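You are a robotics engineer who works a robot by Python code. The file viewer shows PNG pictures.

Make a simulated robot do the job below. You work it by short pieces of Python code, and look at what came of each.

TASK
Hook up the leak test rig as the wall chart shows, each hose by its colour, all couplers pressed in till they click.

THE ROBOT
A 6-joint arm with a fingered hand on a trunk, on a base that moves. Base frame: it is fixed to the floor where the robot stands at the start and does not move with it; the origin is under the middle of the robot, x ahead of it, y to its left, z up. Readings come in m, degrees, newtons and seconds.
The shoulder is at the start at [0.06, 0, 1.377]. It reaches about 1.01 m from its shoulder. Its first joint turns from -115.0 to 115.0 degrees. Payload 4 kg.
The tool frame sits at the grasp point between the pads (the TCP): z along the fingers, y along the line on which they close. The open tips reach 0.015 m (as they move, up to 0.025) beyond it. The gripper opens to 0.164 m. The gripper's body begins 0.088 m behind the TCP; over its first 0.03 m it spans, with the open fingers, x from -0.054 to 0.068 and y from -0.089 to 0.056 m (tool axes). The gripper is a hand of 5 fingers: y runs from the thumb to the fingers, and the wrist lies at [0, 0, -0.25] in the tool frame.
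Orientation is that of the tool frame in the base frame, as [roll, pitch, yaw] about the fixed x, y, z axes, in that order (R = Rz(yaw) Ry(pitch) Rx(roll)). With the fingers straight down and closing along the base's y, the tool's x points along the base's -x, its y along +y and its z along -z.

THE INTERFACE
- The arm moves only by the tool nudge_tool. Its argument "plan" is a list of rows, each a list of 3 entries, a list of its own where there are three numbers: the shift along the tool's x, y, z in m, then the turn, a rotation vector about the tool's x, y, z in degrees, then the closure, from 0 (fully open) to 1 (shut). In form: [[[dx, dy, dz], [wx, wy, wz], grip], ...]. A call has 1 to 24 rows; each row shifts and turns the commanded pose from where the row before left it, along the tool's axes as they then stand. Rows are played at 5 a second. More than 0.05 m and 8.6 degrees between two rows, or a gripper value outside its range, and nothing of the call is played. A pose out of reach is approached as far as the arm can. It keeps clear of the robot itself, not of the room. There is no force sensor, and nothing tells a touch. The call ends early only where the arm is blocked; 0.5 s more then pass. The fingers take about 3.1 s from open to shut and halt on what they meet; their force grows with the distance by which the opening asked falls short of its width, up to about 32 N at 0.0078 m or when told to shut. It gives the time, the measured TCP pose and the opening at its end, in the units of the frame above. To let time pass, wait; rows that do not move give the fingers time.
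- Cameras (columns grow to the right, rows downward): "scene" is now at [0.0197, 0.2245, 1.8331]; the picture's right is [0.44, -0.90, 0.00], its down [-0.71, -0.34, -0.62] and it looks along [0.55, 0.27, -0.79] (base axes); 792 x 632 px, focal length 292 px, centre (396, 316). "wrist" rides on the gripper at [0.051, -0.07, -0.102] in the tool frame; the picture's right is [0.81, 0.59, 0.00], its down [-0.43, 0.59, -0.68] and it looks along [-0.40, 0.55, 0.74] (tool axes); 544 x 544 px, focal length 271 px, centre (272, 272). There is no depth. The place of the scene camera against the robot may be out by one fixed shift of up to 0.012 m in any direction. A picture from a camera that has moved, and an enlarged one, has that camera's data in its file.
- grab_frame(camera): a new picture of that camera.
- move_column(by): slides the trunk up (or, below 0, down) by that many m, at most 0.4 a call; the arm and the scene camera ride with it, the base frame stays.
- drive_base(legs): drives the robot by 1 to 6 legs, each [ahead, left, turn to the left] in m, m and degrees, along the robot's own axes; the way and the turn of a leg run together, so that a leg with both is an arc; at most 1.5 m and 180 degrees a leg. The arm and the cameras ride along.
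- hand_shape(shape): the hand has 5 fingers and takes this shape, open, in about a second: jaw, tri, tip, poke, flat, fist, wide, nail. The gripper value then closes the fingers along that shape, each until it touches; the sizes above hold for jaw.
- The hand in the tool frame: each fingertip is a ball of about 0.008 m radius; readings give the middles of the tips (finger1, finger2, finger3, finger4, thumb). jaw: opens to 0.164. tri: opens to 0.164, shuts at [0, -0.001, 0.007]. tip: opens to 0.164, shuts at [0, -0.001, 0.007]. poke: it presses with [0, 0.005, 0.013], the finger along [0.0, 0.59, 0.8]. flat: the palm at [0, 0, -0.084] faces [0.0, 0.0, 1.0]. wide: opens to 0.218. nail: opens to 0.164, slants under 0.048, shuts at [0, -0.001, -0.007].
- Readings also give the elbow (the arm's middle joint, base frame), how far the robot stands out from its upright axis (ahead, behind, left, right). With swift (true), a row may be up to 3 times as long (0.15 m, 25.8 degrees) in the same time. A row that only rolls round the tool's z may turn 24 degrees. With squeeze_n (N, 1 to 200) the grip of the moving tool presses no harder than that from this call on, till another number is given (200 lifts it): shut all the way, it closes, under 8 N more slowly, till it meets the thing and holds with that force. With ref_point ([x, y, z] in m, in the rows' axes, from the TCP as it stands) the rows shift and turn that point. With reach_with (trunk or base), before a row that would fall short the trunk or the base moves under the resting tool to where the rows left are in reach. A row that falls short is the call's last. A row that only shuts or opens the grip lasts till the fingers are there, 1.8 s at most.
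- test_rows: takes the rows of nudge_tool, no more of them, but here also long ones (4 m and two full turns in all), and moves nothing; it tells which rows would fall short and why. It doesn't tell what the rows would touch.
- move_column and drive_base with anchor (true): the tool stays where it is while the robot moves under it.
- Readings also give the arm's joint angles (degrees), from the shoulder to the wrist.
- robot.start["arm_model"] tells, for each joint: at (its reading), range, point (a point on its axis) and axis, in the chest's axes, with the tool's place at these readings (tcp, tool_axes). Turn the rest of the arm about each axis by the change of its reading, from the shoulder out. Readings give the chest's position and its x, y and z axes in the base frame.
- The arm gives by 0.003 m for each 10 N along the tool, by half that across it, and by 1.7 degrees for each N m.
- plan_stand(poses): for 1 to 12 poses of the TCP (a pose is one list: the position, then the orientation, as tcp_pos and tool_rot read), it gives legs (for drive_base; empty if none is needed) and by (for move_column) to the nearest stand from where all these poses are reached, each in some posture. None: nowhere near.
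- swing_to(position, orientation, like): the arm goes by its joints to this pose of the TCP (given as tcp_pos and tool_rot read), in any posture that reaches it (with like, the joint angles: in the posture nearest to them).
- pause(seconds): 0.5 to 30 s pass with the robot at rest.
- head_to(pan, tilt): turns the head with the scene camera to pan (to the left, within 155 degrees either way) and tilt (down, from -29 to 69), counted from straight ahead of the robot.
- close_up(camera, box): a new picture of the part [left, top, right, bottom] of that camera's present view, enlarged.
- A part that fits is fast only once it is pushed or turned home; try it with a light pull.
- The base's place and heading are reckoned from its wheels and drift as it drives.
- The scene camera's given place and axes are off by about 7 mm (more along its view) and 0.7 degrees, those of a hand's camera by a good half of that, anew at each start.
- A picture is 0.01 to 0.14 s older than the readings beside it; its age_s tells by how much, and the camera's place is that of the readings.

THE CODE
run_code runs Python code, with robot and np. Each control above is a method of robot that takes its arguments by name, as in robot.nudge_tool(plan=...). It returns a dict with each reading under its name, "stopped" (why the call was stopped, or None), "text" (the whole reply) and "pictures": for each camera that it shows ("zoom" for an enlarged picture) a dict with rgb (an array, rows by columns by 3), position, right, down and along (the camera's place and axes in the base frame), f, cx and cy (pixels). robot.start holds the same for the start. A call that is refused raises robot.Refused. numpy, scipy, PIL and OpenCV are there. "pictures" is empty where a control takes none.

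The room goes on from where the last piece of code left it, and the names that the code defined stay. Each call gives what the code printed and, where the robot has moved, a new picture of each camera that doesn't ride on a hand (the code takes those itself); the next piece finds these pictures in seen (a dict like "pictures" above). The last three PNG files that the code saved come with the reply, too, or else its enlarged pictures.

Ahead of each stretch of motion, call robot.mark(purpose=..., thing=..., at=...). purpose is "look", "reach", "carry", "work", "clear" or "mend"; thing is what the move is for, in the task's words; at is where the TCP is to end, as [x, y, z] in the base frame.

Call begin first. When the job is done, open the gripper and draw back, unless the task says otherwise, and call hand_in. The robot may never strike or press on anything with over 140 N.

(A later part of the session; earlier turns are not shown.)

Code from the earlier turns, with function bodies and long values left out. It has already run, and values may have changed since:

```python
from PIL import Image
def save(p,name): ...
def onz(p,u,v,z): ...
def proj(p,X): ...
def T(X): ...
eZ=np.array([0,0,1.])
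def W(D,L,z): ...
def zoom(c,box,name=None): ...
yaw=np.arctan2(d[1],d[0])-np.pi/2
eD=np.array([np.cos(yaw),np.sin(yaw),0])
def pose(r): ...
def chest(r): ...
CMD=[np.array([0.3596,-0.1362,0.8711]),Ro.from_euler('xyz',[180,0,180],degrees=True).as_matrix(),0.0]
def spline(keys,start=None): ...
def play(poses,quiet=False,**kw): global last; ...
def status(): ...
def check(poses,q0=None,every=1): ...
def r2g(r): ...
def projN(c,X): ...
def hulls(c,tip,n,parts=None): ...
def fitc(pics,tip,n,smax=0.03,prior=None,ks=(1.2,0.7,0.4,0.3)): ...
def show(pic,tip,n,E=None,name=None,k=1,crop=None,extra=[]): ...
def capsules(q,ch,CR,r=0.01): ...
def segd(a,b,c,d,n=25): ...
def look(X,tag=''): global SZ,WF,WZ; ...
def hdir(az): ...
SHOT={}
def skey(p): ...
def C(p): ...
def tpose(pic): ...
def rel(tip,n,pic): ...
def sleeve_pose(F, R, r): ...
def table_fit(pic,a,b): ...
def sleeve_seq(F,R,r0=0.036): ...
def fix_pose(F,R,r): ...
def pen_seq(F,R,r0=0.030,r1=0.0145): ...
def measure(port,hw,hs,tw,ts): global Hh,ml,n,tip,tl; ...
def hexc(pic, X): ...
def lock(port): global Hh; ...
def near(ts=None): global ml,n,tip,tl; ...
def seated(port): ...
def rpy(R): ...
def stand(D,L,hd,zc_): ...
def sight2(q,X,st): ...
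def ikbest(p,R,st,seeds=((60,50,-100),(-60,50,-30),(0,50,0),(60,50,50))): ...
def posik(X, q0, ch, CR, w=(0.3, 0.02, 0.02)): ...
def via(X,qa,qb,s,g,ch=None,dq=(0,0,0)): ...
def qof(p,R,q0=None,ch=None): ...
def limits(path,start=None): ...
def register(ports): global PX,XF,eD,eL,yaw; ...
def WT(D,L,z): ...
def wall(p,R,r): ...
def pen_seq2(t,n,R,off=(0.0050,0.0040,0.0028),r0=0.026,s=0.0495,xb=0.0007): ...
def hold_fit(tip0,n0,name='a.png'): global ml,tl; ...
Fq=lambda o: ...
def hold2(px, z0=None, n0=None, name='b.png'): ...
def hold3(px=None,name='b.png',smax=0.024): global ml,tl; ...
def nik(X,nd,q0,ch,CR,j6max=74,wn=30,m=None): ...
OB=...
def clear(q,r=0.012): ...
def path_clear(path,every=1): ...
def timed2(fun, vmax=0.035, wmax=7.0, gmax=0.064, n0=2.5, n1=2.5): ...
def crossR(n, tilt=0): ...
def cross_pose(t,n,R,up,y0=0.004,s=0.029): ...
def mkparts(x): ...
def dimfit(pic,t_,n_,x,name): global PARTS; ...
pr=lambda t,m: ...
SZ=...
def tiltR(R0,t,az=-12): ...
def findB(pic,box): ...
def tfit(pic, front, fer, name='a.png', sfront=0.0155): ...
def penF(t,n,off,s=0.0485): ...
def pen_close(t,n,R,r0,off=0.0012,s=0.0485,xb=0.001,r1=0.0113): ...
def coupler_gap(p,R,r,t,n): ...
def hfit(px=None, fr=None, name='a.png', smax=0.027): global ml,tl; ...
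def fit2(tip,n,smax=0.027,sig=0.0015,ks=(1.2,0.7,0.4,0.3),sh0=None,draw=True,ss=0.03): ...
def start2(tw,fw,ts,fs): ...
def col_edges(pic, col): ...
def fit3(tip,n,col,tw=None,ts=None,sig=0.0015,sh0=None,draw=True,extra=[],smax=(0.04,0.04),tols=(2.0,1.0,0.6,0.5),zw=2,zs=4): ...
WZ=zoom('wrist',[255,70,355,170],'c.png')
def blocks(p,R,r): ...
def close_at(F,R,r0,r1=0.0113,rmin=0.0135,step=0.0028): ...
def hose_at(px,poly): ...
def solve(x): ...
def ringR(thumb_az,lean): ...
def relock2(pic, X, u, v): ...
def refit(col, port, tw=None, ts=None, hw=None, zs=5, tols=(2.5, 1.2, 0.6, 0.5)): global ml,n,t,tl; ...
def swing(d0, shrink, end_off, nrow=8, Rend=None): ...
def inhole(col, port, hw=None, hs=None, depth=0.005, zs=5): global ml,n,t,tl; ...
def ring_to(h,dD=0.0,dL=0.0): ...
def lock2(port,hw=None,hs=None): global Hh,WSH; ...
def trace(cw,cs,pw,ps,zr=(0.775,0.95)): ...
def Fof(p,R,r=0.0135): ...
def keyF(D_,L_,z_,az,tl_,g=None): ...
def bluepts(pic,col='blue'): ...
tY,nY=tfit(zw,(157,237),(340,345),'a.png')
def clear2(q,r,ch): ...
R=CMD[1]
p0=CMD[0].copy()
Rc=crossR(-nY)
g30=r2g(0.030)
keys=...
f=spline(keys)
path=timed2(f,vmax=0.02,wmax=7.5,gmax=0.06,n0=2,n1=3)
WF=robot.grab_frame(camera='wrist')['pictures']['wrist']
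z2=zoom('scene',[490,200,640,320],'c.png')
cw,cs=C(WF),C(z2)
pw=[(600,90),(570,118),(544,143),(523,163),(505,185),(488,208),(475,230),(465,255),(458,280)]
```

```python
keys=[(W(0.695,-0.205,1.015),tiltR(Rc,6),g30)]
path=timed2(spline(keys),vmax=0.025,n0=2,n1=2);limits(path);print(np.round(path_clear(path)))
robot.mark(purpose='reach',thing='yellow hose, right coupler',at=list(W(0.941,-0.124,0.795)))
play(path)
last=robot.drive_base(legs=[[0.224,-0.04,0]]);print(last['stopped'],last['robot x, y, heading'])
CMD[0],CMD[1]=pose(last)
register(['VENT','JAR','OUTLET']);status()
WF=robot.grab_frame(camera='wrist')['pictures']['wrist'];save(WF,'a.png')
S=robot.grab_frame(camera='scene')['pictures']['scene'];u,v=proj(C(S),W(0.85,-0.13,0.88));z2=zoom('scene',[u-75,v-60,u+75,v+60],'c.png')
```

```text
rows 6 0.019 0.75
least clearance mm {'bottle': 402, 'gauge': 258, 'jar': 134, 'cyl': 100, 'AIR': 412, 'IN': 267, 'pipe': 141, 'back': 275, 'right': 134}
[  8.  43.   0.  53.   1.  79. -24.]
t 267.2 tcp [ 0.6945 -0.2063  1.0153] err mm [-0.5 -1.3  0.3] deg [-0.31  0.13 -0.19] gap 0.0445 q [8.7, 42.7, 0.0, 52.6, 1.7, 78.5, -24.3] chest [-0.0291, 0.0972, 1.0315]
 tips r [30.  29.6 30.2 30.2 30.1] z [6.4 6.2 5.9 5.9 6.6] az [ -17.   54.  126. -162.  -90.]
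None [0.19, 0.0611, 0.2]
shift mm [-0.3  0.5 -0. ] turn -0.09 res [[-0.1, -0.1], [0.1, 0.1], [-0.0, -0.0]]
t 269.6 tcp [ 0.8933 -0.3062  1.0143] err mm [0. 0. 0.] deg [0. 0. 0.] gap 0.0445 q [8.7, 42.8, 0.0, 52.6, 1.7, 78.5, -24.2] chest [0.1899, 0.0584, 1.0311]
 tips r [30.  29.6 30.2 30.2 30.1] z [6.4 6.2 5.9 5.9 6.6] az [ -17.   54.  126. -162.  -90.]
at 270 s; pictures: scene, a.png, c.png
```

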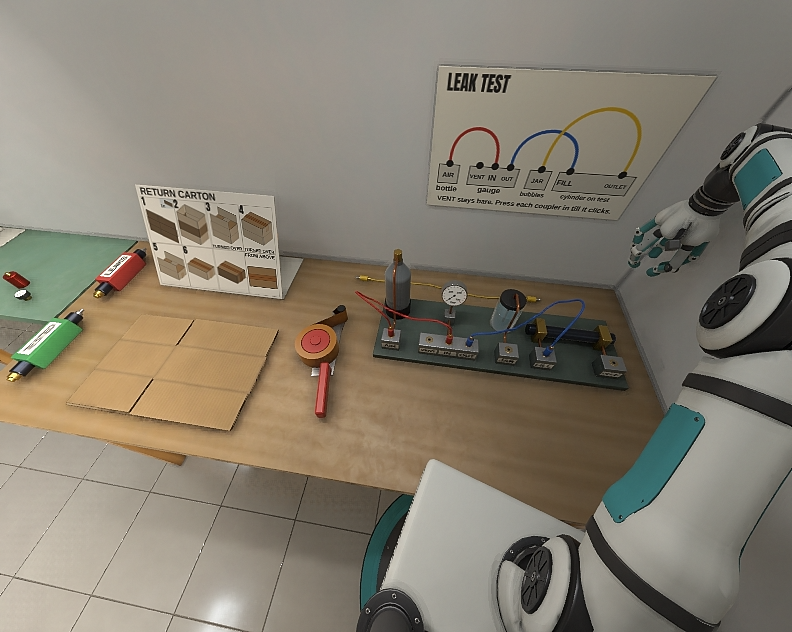

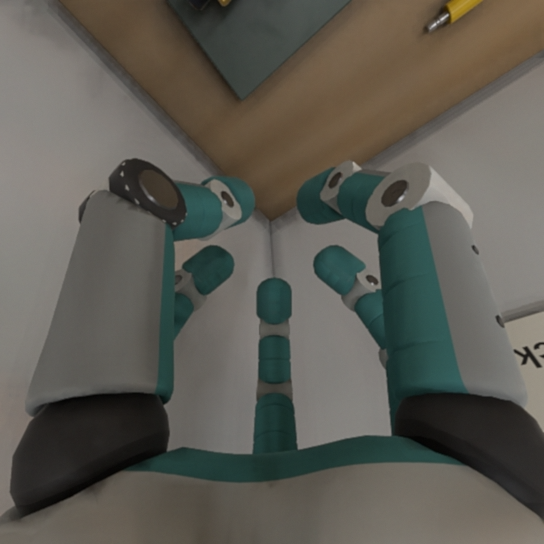

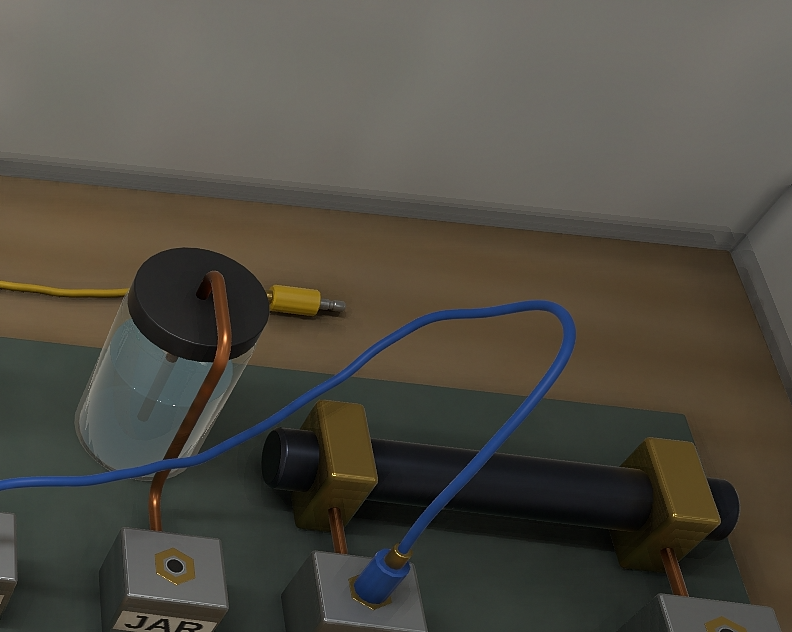

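```python
pw=[(403,548),(425,520),(460,483),(495,445),(525,410),(552,375),(567,345),(568,325),(560,310),(545,305),(520,307),(480,313),(440,316),(415,324),(385,343),(350,370),(310,396),(260,428),(200,458),(130,475),(60,482),(0,484)]
ps=[(480,440),(530,380),(560,348),(585,318),(603,292),(611,272),(605,261),(590,258),(560,265),(520,277),(480,286),(440,307),(400,340),(360,366),(320,386),(280,402),(220,410),(150,413)]
cA=cs;cB=C(z2);Pp=np.vstack([np.array(a)+(np.array(b)-np.array(a))*np.linspace(0,1,30)[:,None] for a,b in zip(pw[:-1],pw[1:])])
for px in ps:
    zs=np.arange(0.83,1.03,0.001);X=np.array([onz(cA,*px,z) for z in zs]);d=np.linalg.norm(projN(cB,X)[:,None]-Pp[None],axis=2).min(1)
    mins=[i for i in range(1,len(d)-1) if d[i]<=d[i-1] and d[i]<d[i+1] and d[i]<6];print(px,[T(X[i]).round(3).tolist() for i in mins])
u,v=proj(C(S),W(0.94,-0.128,0.788));zs_=zoom('scene',[u-16,v-12.8,u+16,v+12.8],'b.png')
print(T(C(S)['position']),T(chest(last)[0]),np.degrees(yaw))
```

```text
(480, 440) [[0.685, -0.092, 0.926], [0.683, -0.091, 0.928], [0.681, -0.089, 0.93], [0.678, -0.087, 0.933]]
(530, 380) [[0.694, -0.101, 0.959], [0.691, -0.099, 0.962], [0.689, -0.097, 0.964], [0.686, -0.096, 0.966]]
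(560, 348) [[0.709, -0.114, 0.968], [0.706, -0.112, 0.97], [0.704, -0.11, 0.972], [0.702, -0.109, 0.974]]
(585, 318) [[0.724, -0.125, 0.975], [0.722, -0.124, 0.977], [0.719, -0.122, 0.979], [0.717, -0.12, 0.981]]
(603, 292) [[0.802, -0.177, 0.931], [0.767, -0.154, 0.958], [0.76, -0.149, 0.963], [0.754, -0.145, 0.968], [0.75, -0.142, 0.971], [0.744, -0.138, 0.976], [0.74, -0.135, 0.979], [0.736, -0.133, 0.982], [0.732, -0.13, 0.985], [0.728, -0.128, 0.988], [0.724, -0.125, 0.991], [0.722, -0.123, 0.993], [0.719, -0.121, 0.995], [0.716, -0.12, 0.997]]
(611, 272) [[0.762, -0.148, 0.974], [0.716, -0.117, 1.009], [0.705, -0.11, 1.017], [0.7, -0.106, 1.021], [0.694, -0.102, 1.026]]
(605, 261) [[0.78, -0.153, 0.967]]
(590, 258) [[0.793, -0.154, 0.958]]
(560, 265) [[0.802, -0.149, 0.945]]
(520, 277) [[0.814, -0.141, 0.926]]
(480, 286) [[0.819, -0.127, 0.914]]
(440, 307) [[0.807, -0.107, 0.907], [0.804, -0.105, 0.909]]
(400, 340) [[0.802, -0.095, 0.885], [0.799, -0.093, 0.888]]
(360, 366) [[0.789, -0.075, 0.875], [0.784, -0.073, 0.879]]
(320, 386) [[0.763, -0.047, 0.881], [0.759, -0.045, 0.884]]
(280, 402) [[0.74, -0.02, 0.887]]
(220, 410) [[0.715, 0.019, 0.9]]
(150, 413) [[0.703, 0.058, 0.905]]
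[0.2938 0.2015 1.479 ] [0.1987 0.0012 1.0311] 16.739747543730523
at 270 s; pictures: b.png
```

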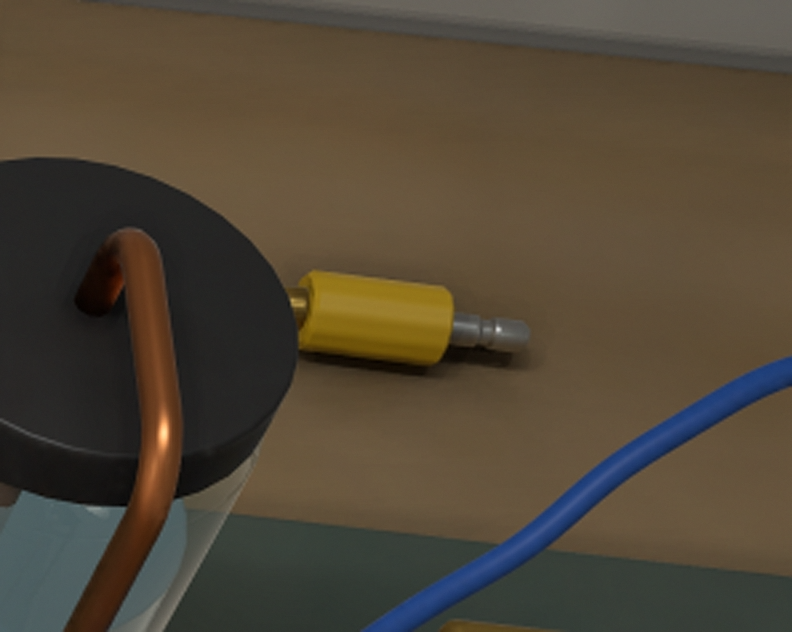

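```python
BLUE=[(0.709,-0.111,0.88),(0.729,-0.128,0.952),(0.762,-0.148,0.974),(0.793,-0.154,0.958),(0.819,-0.127,0.914),(0.80,-0.095,0.885),(0.766,-0.049,0.878),(0.74,-0.01,0.885),(0.712,0.06,0.903)]
def blue_gap(q,r,ch=None):
    cp=capsules(q,*(ch or chest(last)),r);return round(min(segd(a,b,W(*A),W(*B))-rr-0.0025 for a,b,rr in cp for A,B in zip(BLUE[:-1],BLUE[1:]))*1000)
c=C(zs_);tY=onz(c,530,337,0.788);bY=onz(c,290,303,0.788);nY=(tY-bY)/np.linalg.norm(tY-bY);print(T(tY),T(nY))
c2=C(z2);print('lid',[T(onz(c2,*p_,0.915)).round(3) for p_ in [(133,280),(268,315),(185,248),(215,345)]])
OB['jar']=((0.83,-0.022,0.8),(0.83,-0.022,0.905),0.033)
nY=hdir(-91.3);Rc=crossR(-nY);hv=cross_pose(tY,nY,Rc,0);hv[2]=0.818
keys=[(W(0.928,-0.245,0.955),tiltR(Rc,2),g30),(W(0.942,-0.165,0.875),Rc,g30),(hv,Rc,g30)]
path=timed2(spline(keys),vmax=0.028,n0=3,n1=4);limits(path);print(np.round(path_clear(path)),T(hv))
q=None;o=[]
for k in path: q=qof(k[0],k[1],q);o.append(blue_gap(q,0.03))
print(o)
```

```text
[ 0.9385 -0.1531  0.788 ] [-0.0475 -0.9989  0.    ]
lid [array([0.822, 0.012, 0.915]), array([ 0.809, -0.05 ,  0.915]), array([ 0.848, -0.015,  0.915]), array([ 0.787, -0.024,  0.915])]
rows 14 0.026 1.23
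least clearance mm {'bottle': 296, 'gauge': 150, 'jar': 11, 'cyl': 41, 'AIR': 354, 'IN': 225, 'pipe': 67, 'back': 31, 'right': 36}
[-7. 54.  0. 62. -0. 64. -8.] [ 0.9352 -0.124   0.818 ]
[137, 132, 124, 117, 106, 91, 79, 73, 63, 57, 56, 55, 55, 55]
at 270 s; pictures: none, as the robot has not moved
```

```python
hv=hv+eD*0.002;keys[-1]=(hv,Rc,g30)
path=timed2(spline(keys),vmax=0.028,n0=3,n1=4)
robot.mark(purpose='reach',thing='yellow hose, right coupler',at=list(hv))
play(path)
look(tY-nY*0.028)
```

```text
t 272.9 tcp [ 0.938  -0.1236  0.8187] err mm [0.8 0.4 0.7] deg [-0.2   0.   -0.06] gap 0.0445 q [-7.4, 53.7, 0.0, 61.5, 0.1, 64.4, -7.9] chest [0.1893, 0.0595, 1.0306]
 tips r [30.  29.6 30.2 30.2 30.1] z [6.4 6.2 5.9 5.9 6.6] az [ -17.   54.  126. -162.  -90.]
at 273 s; pictures: scene, a.png, b.png, c.png
```

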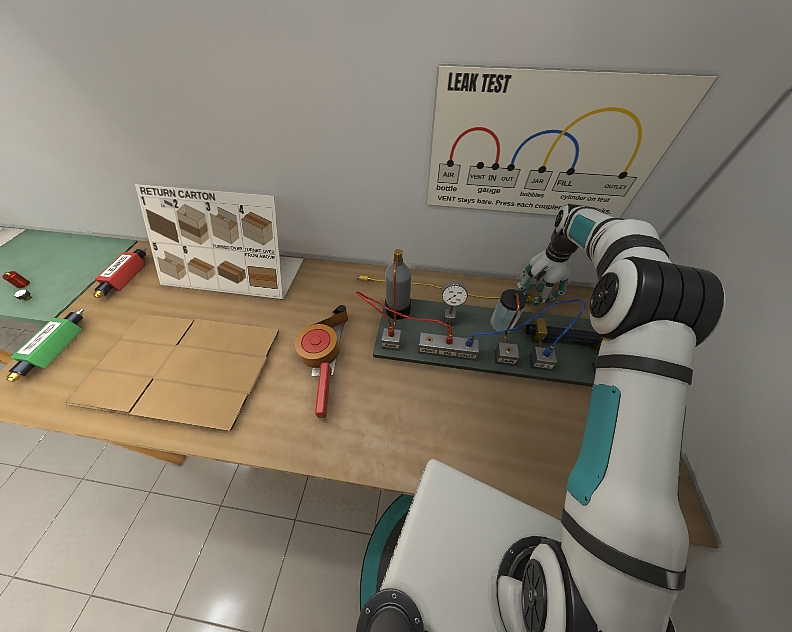

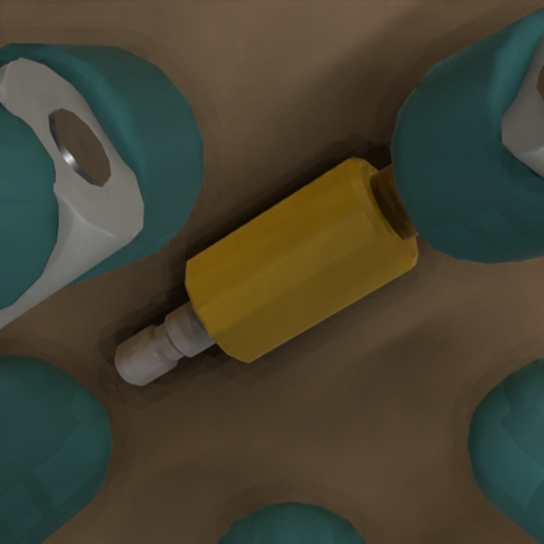

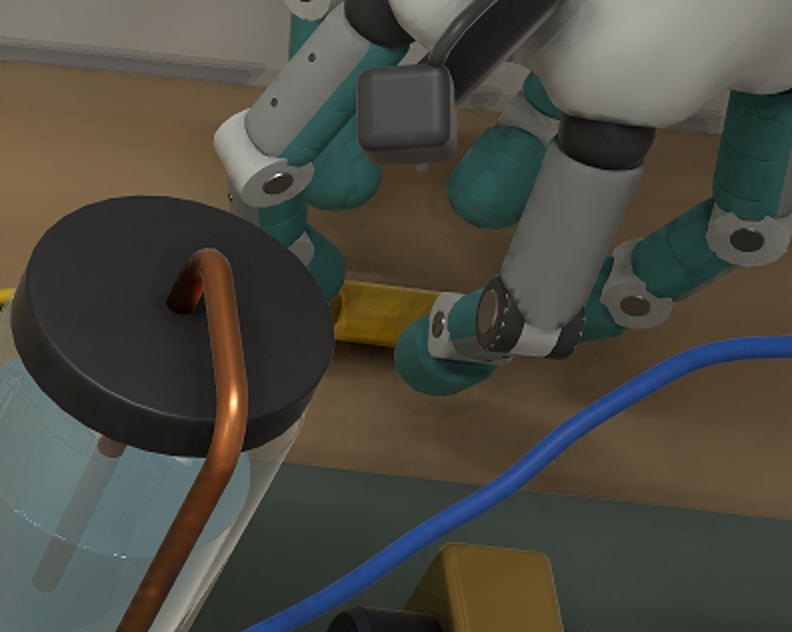

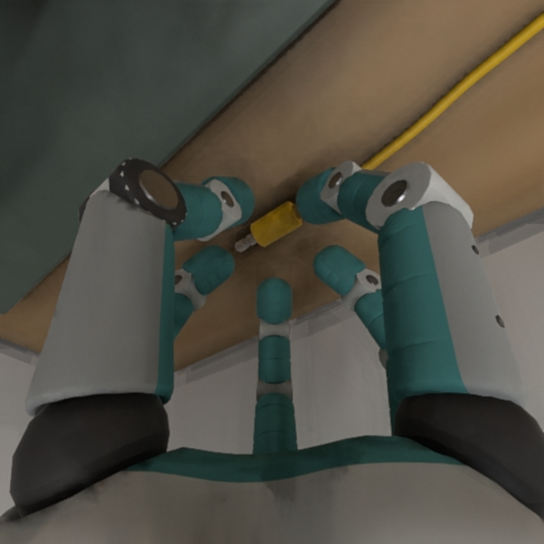

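```python
SHOT.pop(skey(WZ),None)
c=C(WZ);a=onz(c,120,367,0.788);b=onz(c,388,207,0.7875);n0=(a-b)/np.linalg.norm(a-b);print(T(a),T(b),np.linalg.norm(a-b))
tY,nY,E=fitc([WZ],a,n0,smax=0.042,ks=(1.2,0.7,0.4,0.3),prior=lambda t,m:np.array([(m[2]-0.02)/0.06]))
print('tip',T(tY),'axis',T(nY),'sleeve mid',T(tY-nY*0.029));show(WZ,tY,nY,E[0],'a.png',2)
p,R=tpose(WZ);print('cam pose',T(p),'sleeve mid in tool',np.round(R.T@(tY-nY*0.029-p)*1000,1),np.round(R.T@nY,3))
```

```text
[ 0.9387 -0.1504  0.788 ] [ 0.9405 -0.1084  0.7875] 0.042051614928608795
tip [ 0.9401 -0.151   0.7867] axis [-0.0255 -0.9997  0.0053] sleeve mid [ 0.9409 -0.122   0.7866]
cam pose [ 0.9394 -0.1228  0.8195] sleeve mid in tool [ 0.9  1.3 32.9] [-1.    -0.003 -0.005]
at 273 s; pictures: a.png
```

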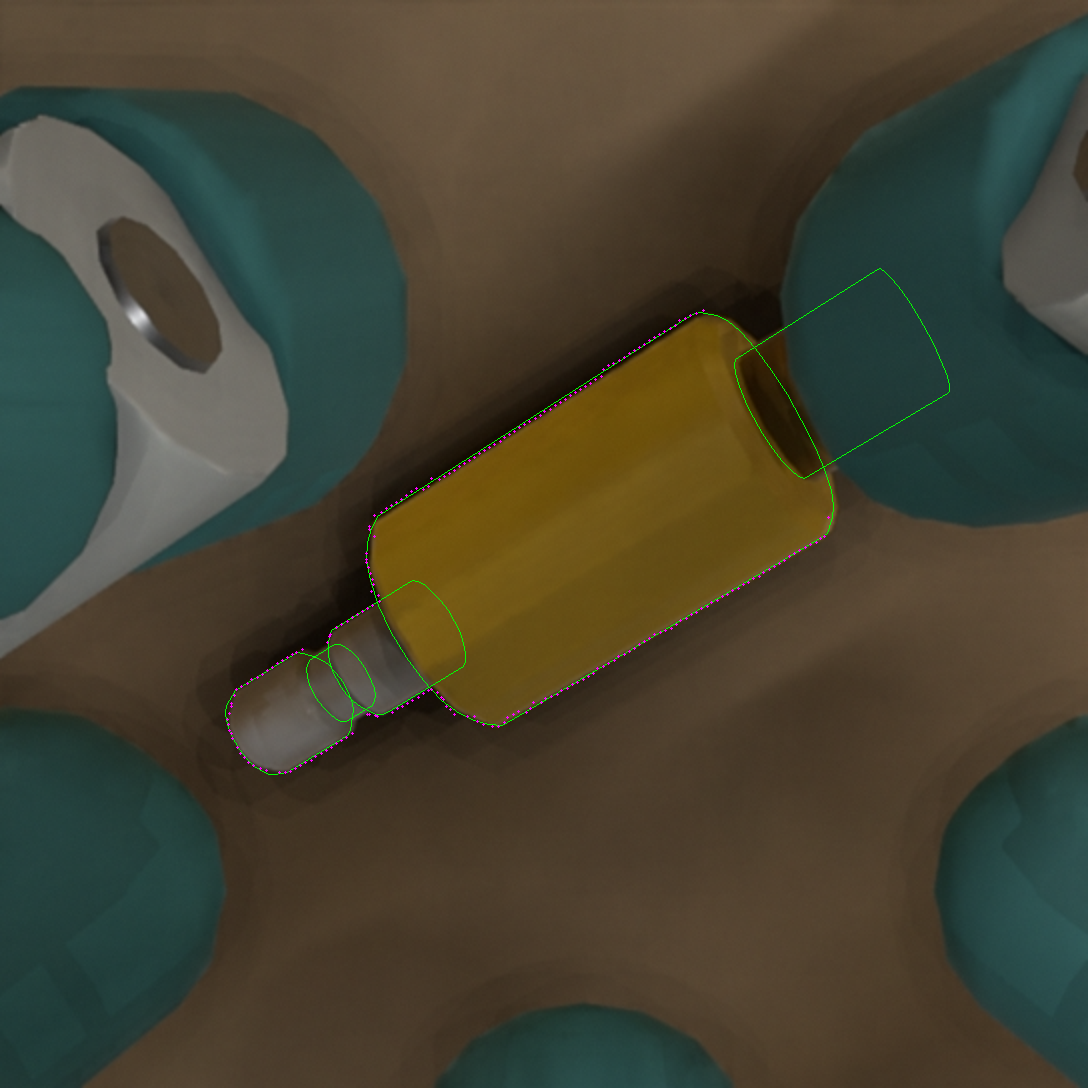

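```python
R=CMD[1];zr=pose(last)[0][2];tg=CMD[0]+R@np.array([0.001,-0.003,0]);tg[2]=CMD[0][2]-(zr-0.7948)
path=timed2(spline([(tg,R,g30)]),vmax=0.009,n0=1.5,n1=3)
robot.mark(purpose='reach',thing='yellow hose, right coupler',at=list(tg))
play(path,squeeze_n=12)
play([(tg,R,r2g(r)) for r in (0.026,0.022,0.019,0.016,0.0135,0.011,0.009,0.009)])
look(tY-nY*0.028+eZ*0.005)
```

```text
t 274.0 tcp [ 0.9363 -0.1228  0.7965] err mm [2.1 0.1 2.4] deg [-0.2   0.   -0.06] gap 0.0445 q [-7.4, 54.9, 0.0, 63.0, 0.1, 61.8, -7.9] chest [0.1891, 0.0595, 1.0307]
 tips r [30.  29.6 30.2 30.2 29.1] z [6.4 6.2 5.9 5.9 6.2] az [ -17.   54.  126. -162.  -89.]
t 304.8 tcp [ 0.9342 -0.1227  0.7938] err mm [-0.   0.3 -0.3] deg [-0.2   0.   -0.06] gap 0.0359 q [-7.4, 54.9, 0.0, 63.2, 0.1, 61.6, -7.9] chest [0.1892, 0.0594, 1.0306]
 tips r [19.  15.7 15.4 20.3 14.7] z [3.1 1.4 1.5 2.9 1.1] az [ -24.   62.  122. -157.  -89.]
at 305 s; pictures: scene, a.png, b.png, c.png
```

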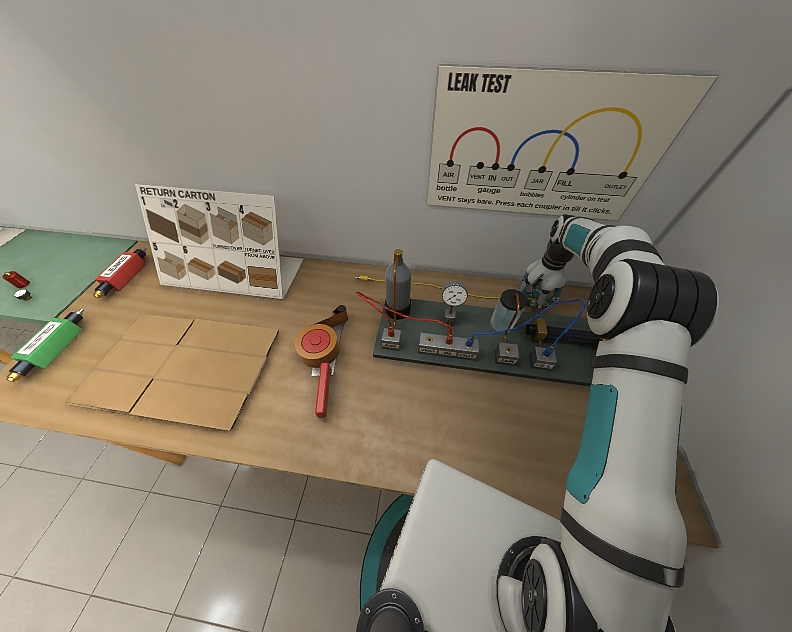

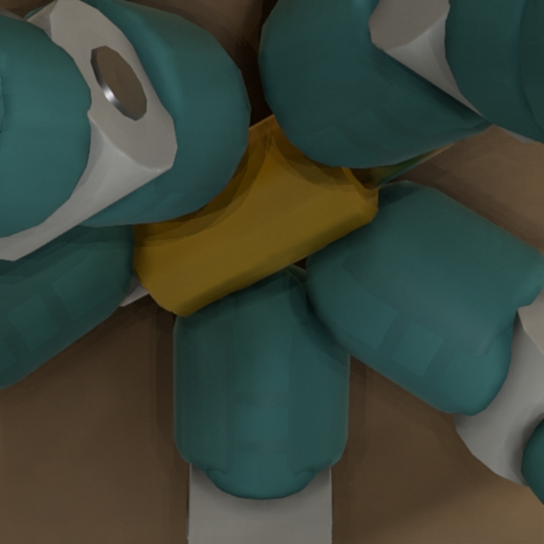

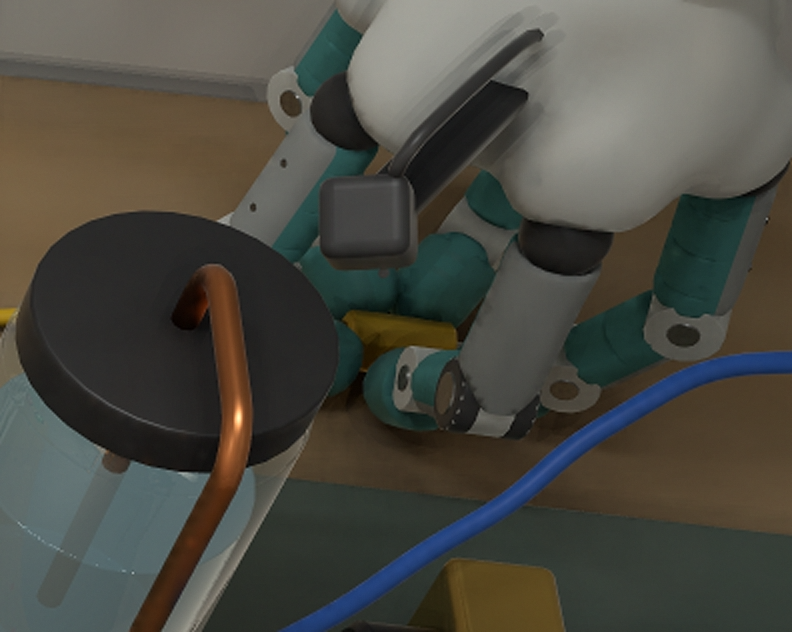

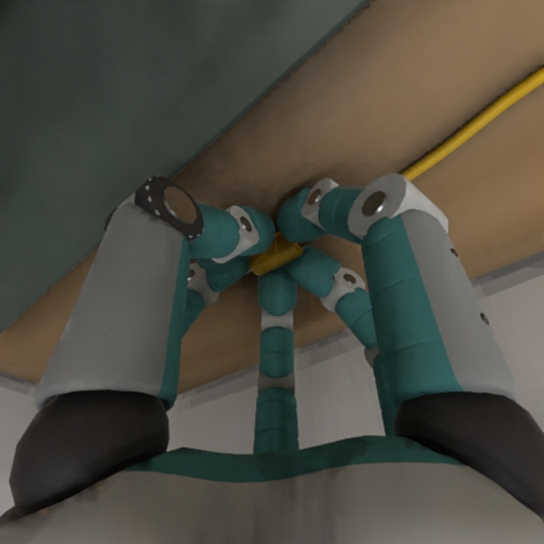

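```python
SHOT.pop(skey(WZ),None);SHOT.pop(skey(SZ),None)
print(last['text'][:900]);print(last['fingertips'])
cw,cs=C(WZ),C(SZ)
from PIL import ImageDraw
ims=[]
for pic,c,nm in ((WZ,cw,'a.png'),(SZ,cs,'b.png')):
    im=Image.fromarray(np.asarray(pic['rgb']).astype(np.uint8)).resize((pic['rgb'].shape[1]*2,pic['rgb'].shape[0]*2));d=ImageDraw.Draw(im)
    p,R=tpose(WZ)
    for dz,col in ((0.7872,'lime'),(0.797,'red')):
        mid=p+R@np.array([0,-0.0006,0]);mid[2]=dz
        for Hl in hulls(c,mid+nY*0.029,nY): 
            Hl=np.array(Hl) if not hasattr(Hl,'points') else Hl.points[Hl.vertices]
            d.line([tuple(x) for x in np.vstack([Hl,Hl[:1]])*2],fill=col,width=1)
    im.save(nm)
```

```text
time_s: 304.8
tcp_pos: [0.9299, 0.1516, 0.7938]
tool_rot: [179.8, 0.0, 105.5]
finger_gap: 0.0359
shape: jaw
fingertips: [[0.0173, -0.0078, 0.0031], [0.0074, 0.0139, 0.0014], [-0.0081, 0.0131, 0.0015], [-0.0187, -0.0078, 0.0029], [0.0002, -0.0147, 0.0011]]
joint angles: [-7.4, 54.9, 0.0, 63.2, 0.1, 61.6, -7.9]
elbow: [0.5571, 0.1018, 1.2051]
joints allow a turn about the tool's z of: [180.0, -160.0]
trunk travel left (down, up): [-0.559, 0.431]
robot x, y, heading: [0.19, 0.0611, 0.2]
stands out: [0.807, 0.341, 0.308, 0.308]
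chest position: [0.1892, 0.0594, 1.0306]
chest axes: [[1.0, 0.0053, -0.0022], [-0.0054, 1.0, -0.0012], [0.0021, 0.0012, 1.0]]
head pan, tilt: [25.8, 51.9]
[[0.0173, -0.0078, 0.0031], [0.0074, 0.0139, 0.0014], [-0.0081, 0.0131, 0.0015], [-0.0187, -0.0078, 0.0029], [0.0002, -0.0147, 0.0011]]
Traceback (most recent call last):
  File "code216", line 12, in <module>
    Hl=np.array(Hl) if not hasattr(Hl,'points') else Hl.points[Hl.vertices]
       ~~~~~~~~^^^^
ValueError: setting an array element with a sequence. The requested array has an inhomogeneous shape after 2 dimensions. The detected shape was (2, 30) + inhomogeneous part.
at 305 s; pictures: none, as the robot has not moved
```

```python
p,R=tpose(WZ)
for dz,nm in ((0.7872,'a.png'),(0.797,'b.png')):
    mid=p+R@np.array([0,-0.0006,0]);mid[2]=dz
    show(WZ,mid+nY*0.029,nY,None,nm,2)
mid[2]=0.7872;show(SZ,mid+nY*0.029,nY,None,'c.png',3,(250,230,550,470))
```

```text
at 305 s; pictures: a.png, b.png, c.png
```

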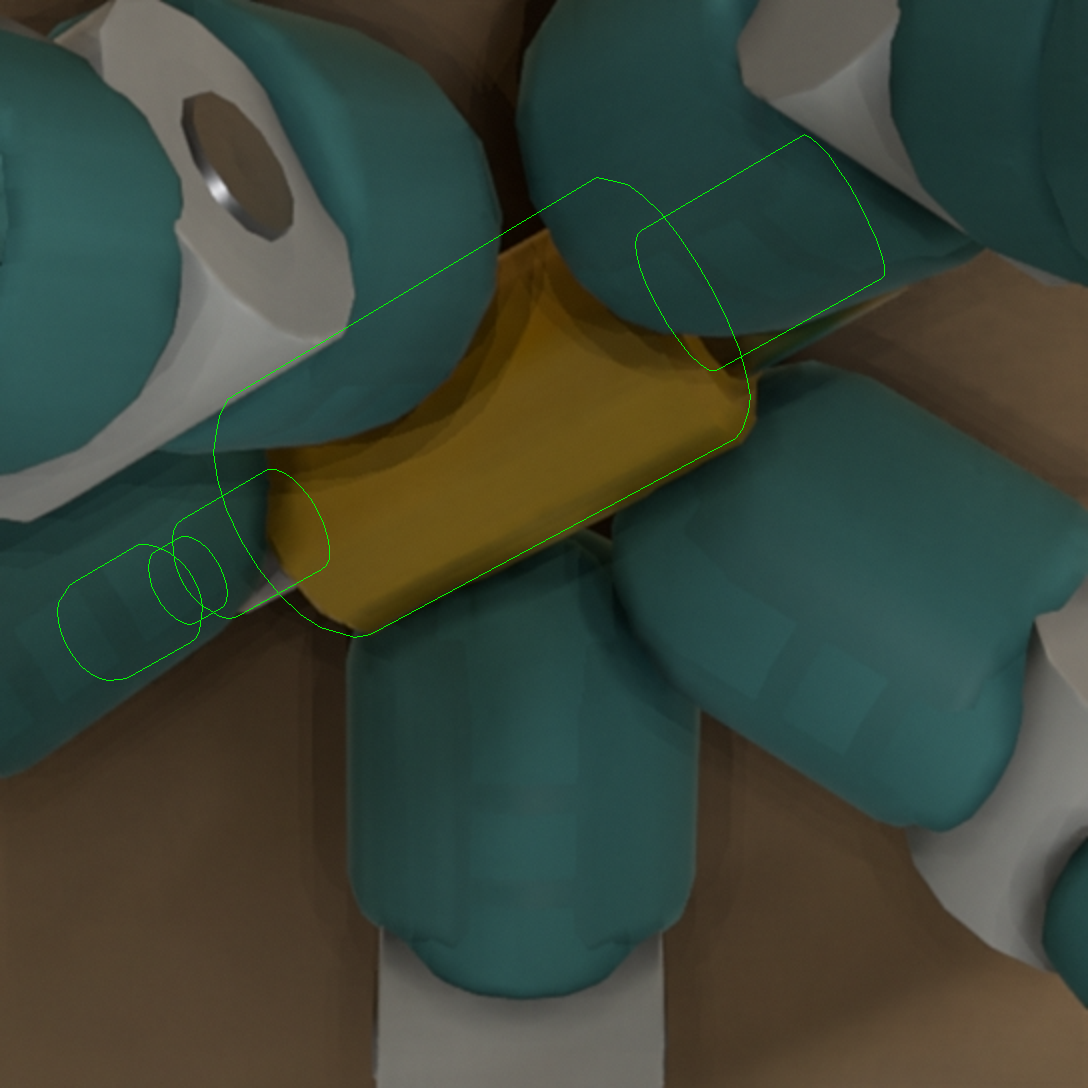

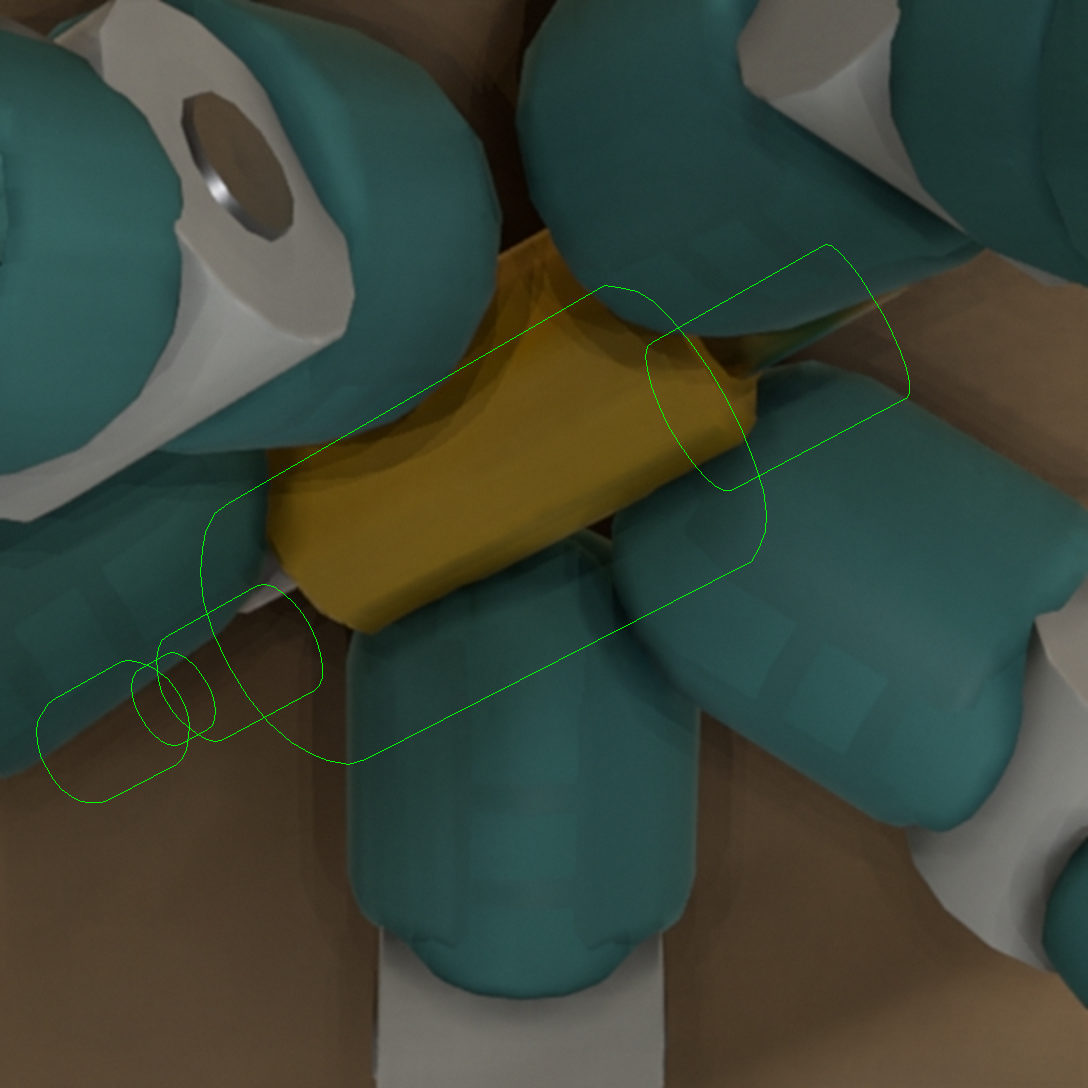

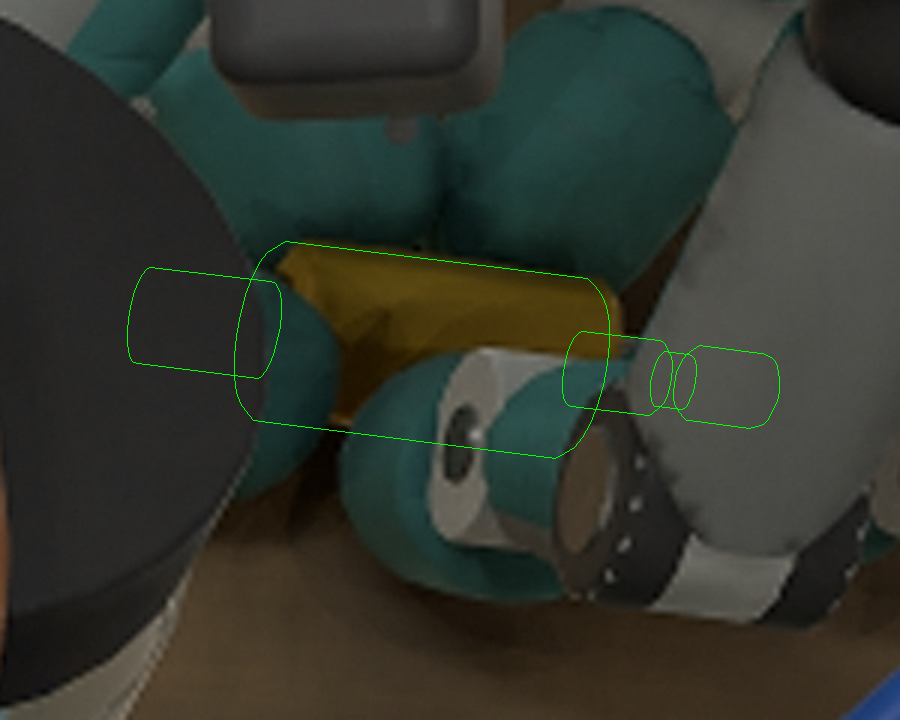

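```python
import linecache
R=CMD[1];p0=CMD[0].copy();up=eZ*0.0016;sh_=R@np.array([0,-0.0042,0])
path=[(p0+up*0.6,R,r2g(0.030)),(p0+up,R,g30),(p0+up,R,g30),(p0+up+sh_*0.5,R,g30),(p0+up+sh_,R,g30)]
robot.mark(purpose='mend',thing='yellow hose, right coupler: grip again',at=list(path[-1][0]))
play(path)
look(tY-nY*0.028)
```

```text
t 307.0 tcp [ 0.9314 -0.1224  0.7958] err mm [1.4 0.5 0.1] deg [-0.2   0.   -0.06] gap 0.0449 q [-7.3, 54.0, 0.0, 64.6, 0.1, 61.1, -7.9] chest [0.1892, 0.0594, 1.0305]
 tips r [29.1 30.2 29.8 29.8 31.2] z [5.9 6.7 7.1 7.8 6.9] az [ -19.   53.  127. -163.  -92.]
at 307 s; pictures: scene, a.png, b.png, c.png
```

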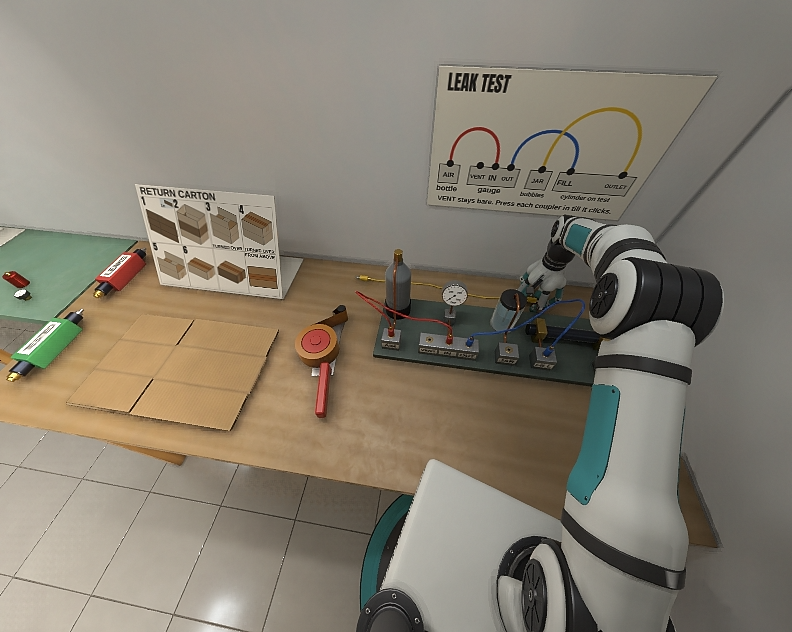

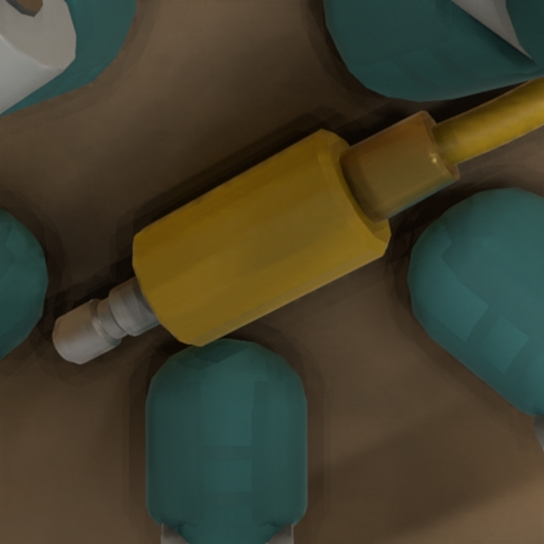

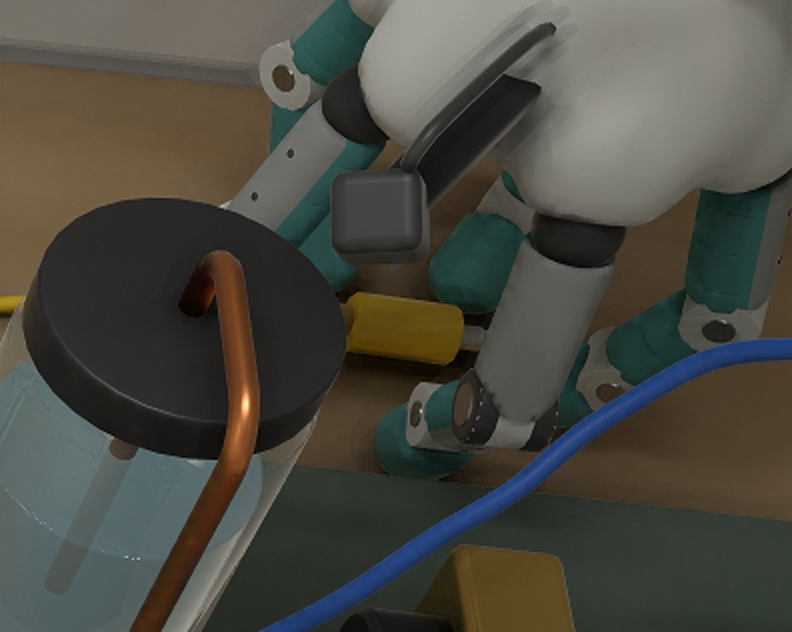

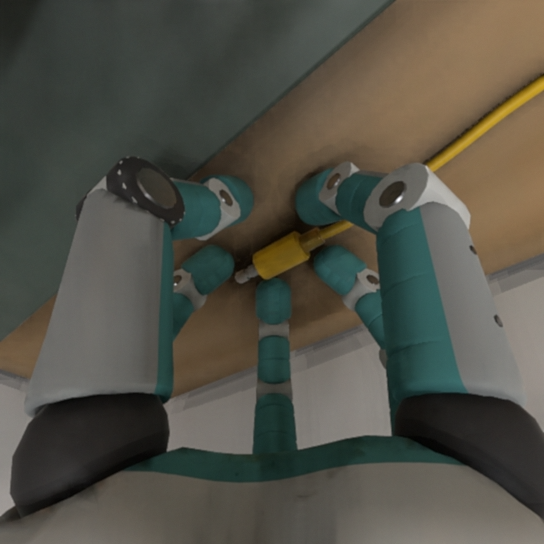

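```python
SHOT.pop(skey(WZ),None)
c=C(WZ);a=onz(c,60,343,0.788);b=onz(c,440,142,0.7875);n0=(a-b)/np.linalg.norm(a-b);print(T(a),T(b),np.linalg.norm(a-b))
tY,nY,E=fitc([WZ],a,n0,smax=0.052,ks=(1.2,0.7,0.4,0.3))
print('tip',T(tY),'axis',T(nY),'sleeve mid',T(tY-nY*0.0285));show(WZ,tY,nY,E[0],'a.png',2)
p,R=tpose(WZ);print('cam pose',T(p),'sleeve mid in tool',np.round(R.T@(tY-nY*0.0285-p)*1000,1),np.round(R.T@nY,3))
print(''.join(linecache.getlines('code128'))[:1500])
```

```text
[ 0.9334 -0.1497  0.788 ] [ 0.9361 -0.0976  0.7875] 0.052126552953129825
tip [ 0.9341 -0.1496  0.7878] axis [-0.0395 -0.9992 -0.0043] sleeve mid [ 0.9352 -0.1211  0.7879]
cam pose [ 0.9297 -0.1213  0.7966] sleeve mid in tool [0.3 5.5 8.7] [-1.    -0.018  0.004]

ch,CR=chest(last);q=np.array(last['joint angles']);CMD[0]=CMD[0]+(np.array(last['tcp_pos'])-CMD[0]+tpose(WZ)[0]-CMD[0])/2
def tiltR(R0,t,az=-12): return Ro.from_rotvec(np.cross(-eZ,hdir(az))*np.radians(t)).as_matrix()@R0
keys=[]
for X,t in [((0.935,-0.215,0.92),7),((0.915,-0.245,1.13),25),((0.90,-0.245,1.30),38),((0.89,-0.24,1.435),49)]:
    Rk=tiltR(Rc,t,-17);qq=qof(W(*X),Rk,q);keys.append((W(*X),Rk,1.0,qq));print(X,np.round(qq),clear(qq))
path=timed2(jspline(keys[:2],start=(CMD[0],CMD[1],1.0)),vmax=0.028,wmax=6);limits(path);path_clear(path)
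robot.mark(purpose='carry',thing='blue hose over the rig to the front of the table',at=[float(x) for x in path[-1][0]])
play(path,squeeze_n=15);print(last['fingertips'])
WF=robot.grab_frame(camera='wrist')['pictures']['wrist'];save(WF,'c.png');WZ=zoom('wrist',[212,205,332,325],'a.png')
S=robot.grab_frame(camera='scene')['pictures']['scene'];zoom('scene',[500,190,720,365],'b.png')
at 307 s; pictures: a.png
```

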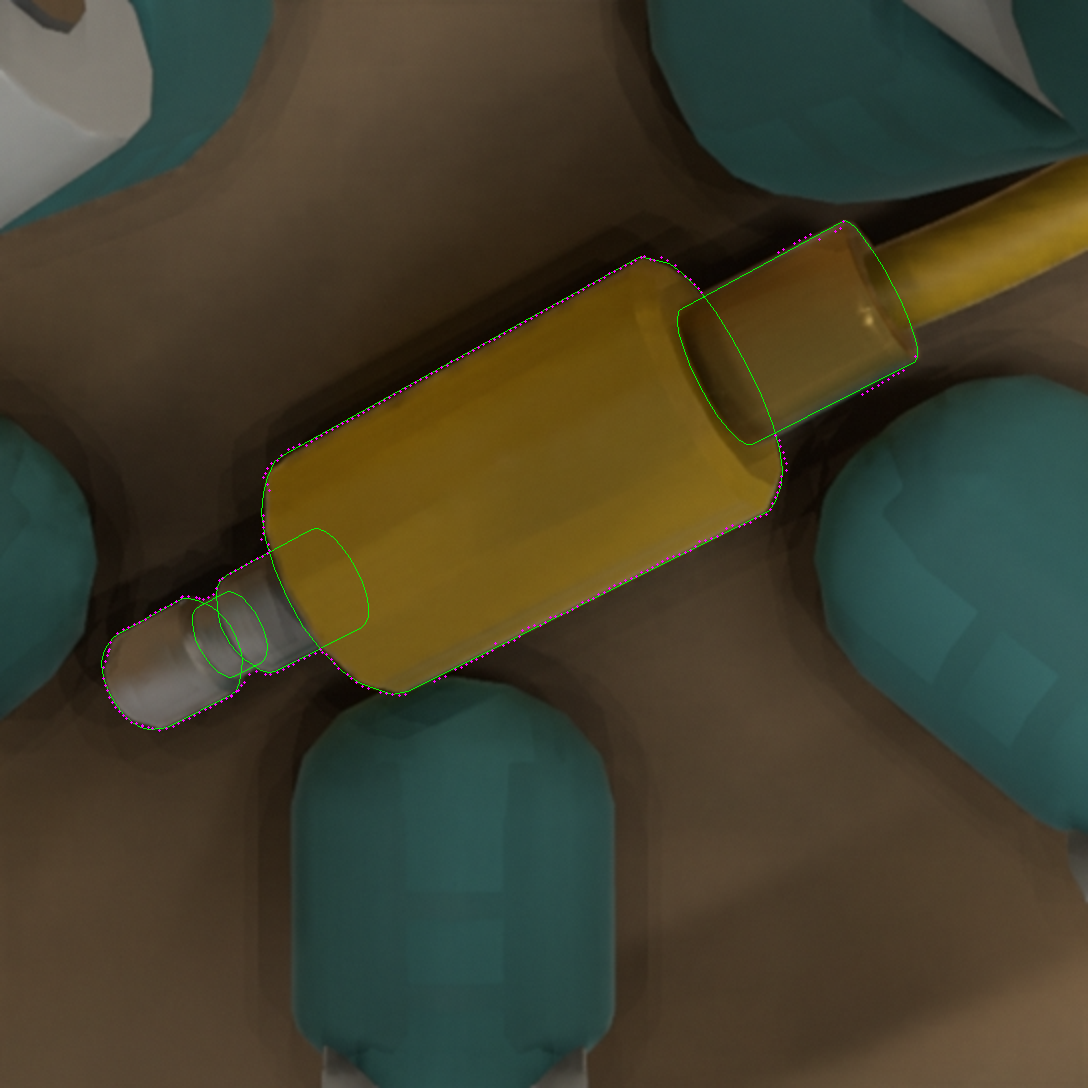

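```python
R=CMD[1];pc2=CMD[0]+R@np.array([0,0.001,0])+np.array([0,0,-0.0004])
robot.mark(purpose='mend',thing='yellow hose, right coupler: grip again',at=list(pc2))
play([(pc2,R,CMD[2]),(pc2,R,r2g(0.009))],squeeze_n=12);print(last['fingertips'])
look(tY-nY*0.028+eZ*0.005)
```

```text
t 309.5 tcp [ 0.9317 -0.1224  0.797 ] err mm [0.8 0.5 1.7] deg [-0.2   0.   -0.06] gap 0.0147 q [-7.4, 54.1, 0.0, 64.2, 0.1, 61.3, -7.9] chest [0.1891, 0.0594, 1.0306]
 tips r [13.4 19.2 17.5 17.1  7.6] z [4.1 4.8 5.2 5.1 4.8] az [ -28.   66.  115. -158.  -85.]
[[0.0119, -0.0062, 0.0041], [0.0077, 0.0176, 0.0048], [-0.0075, 0.0158, 0.0052], [-0.0159, -0.0063, 0.0051], [0.0007, -0.0076, 0.0048]]
at 309 s; pictures: scene, a.png, b.png, c.png
```

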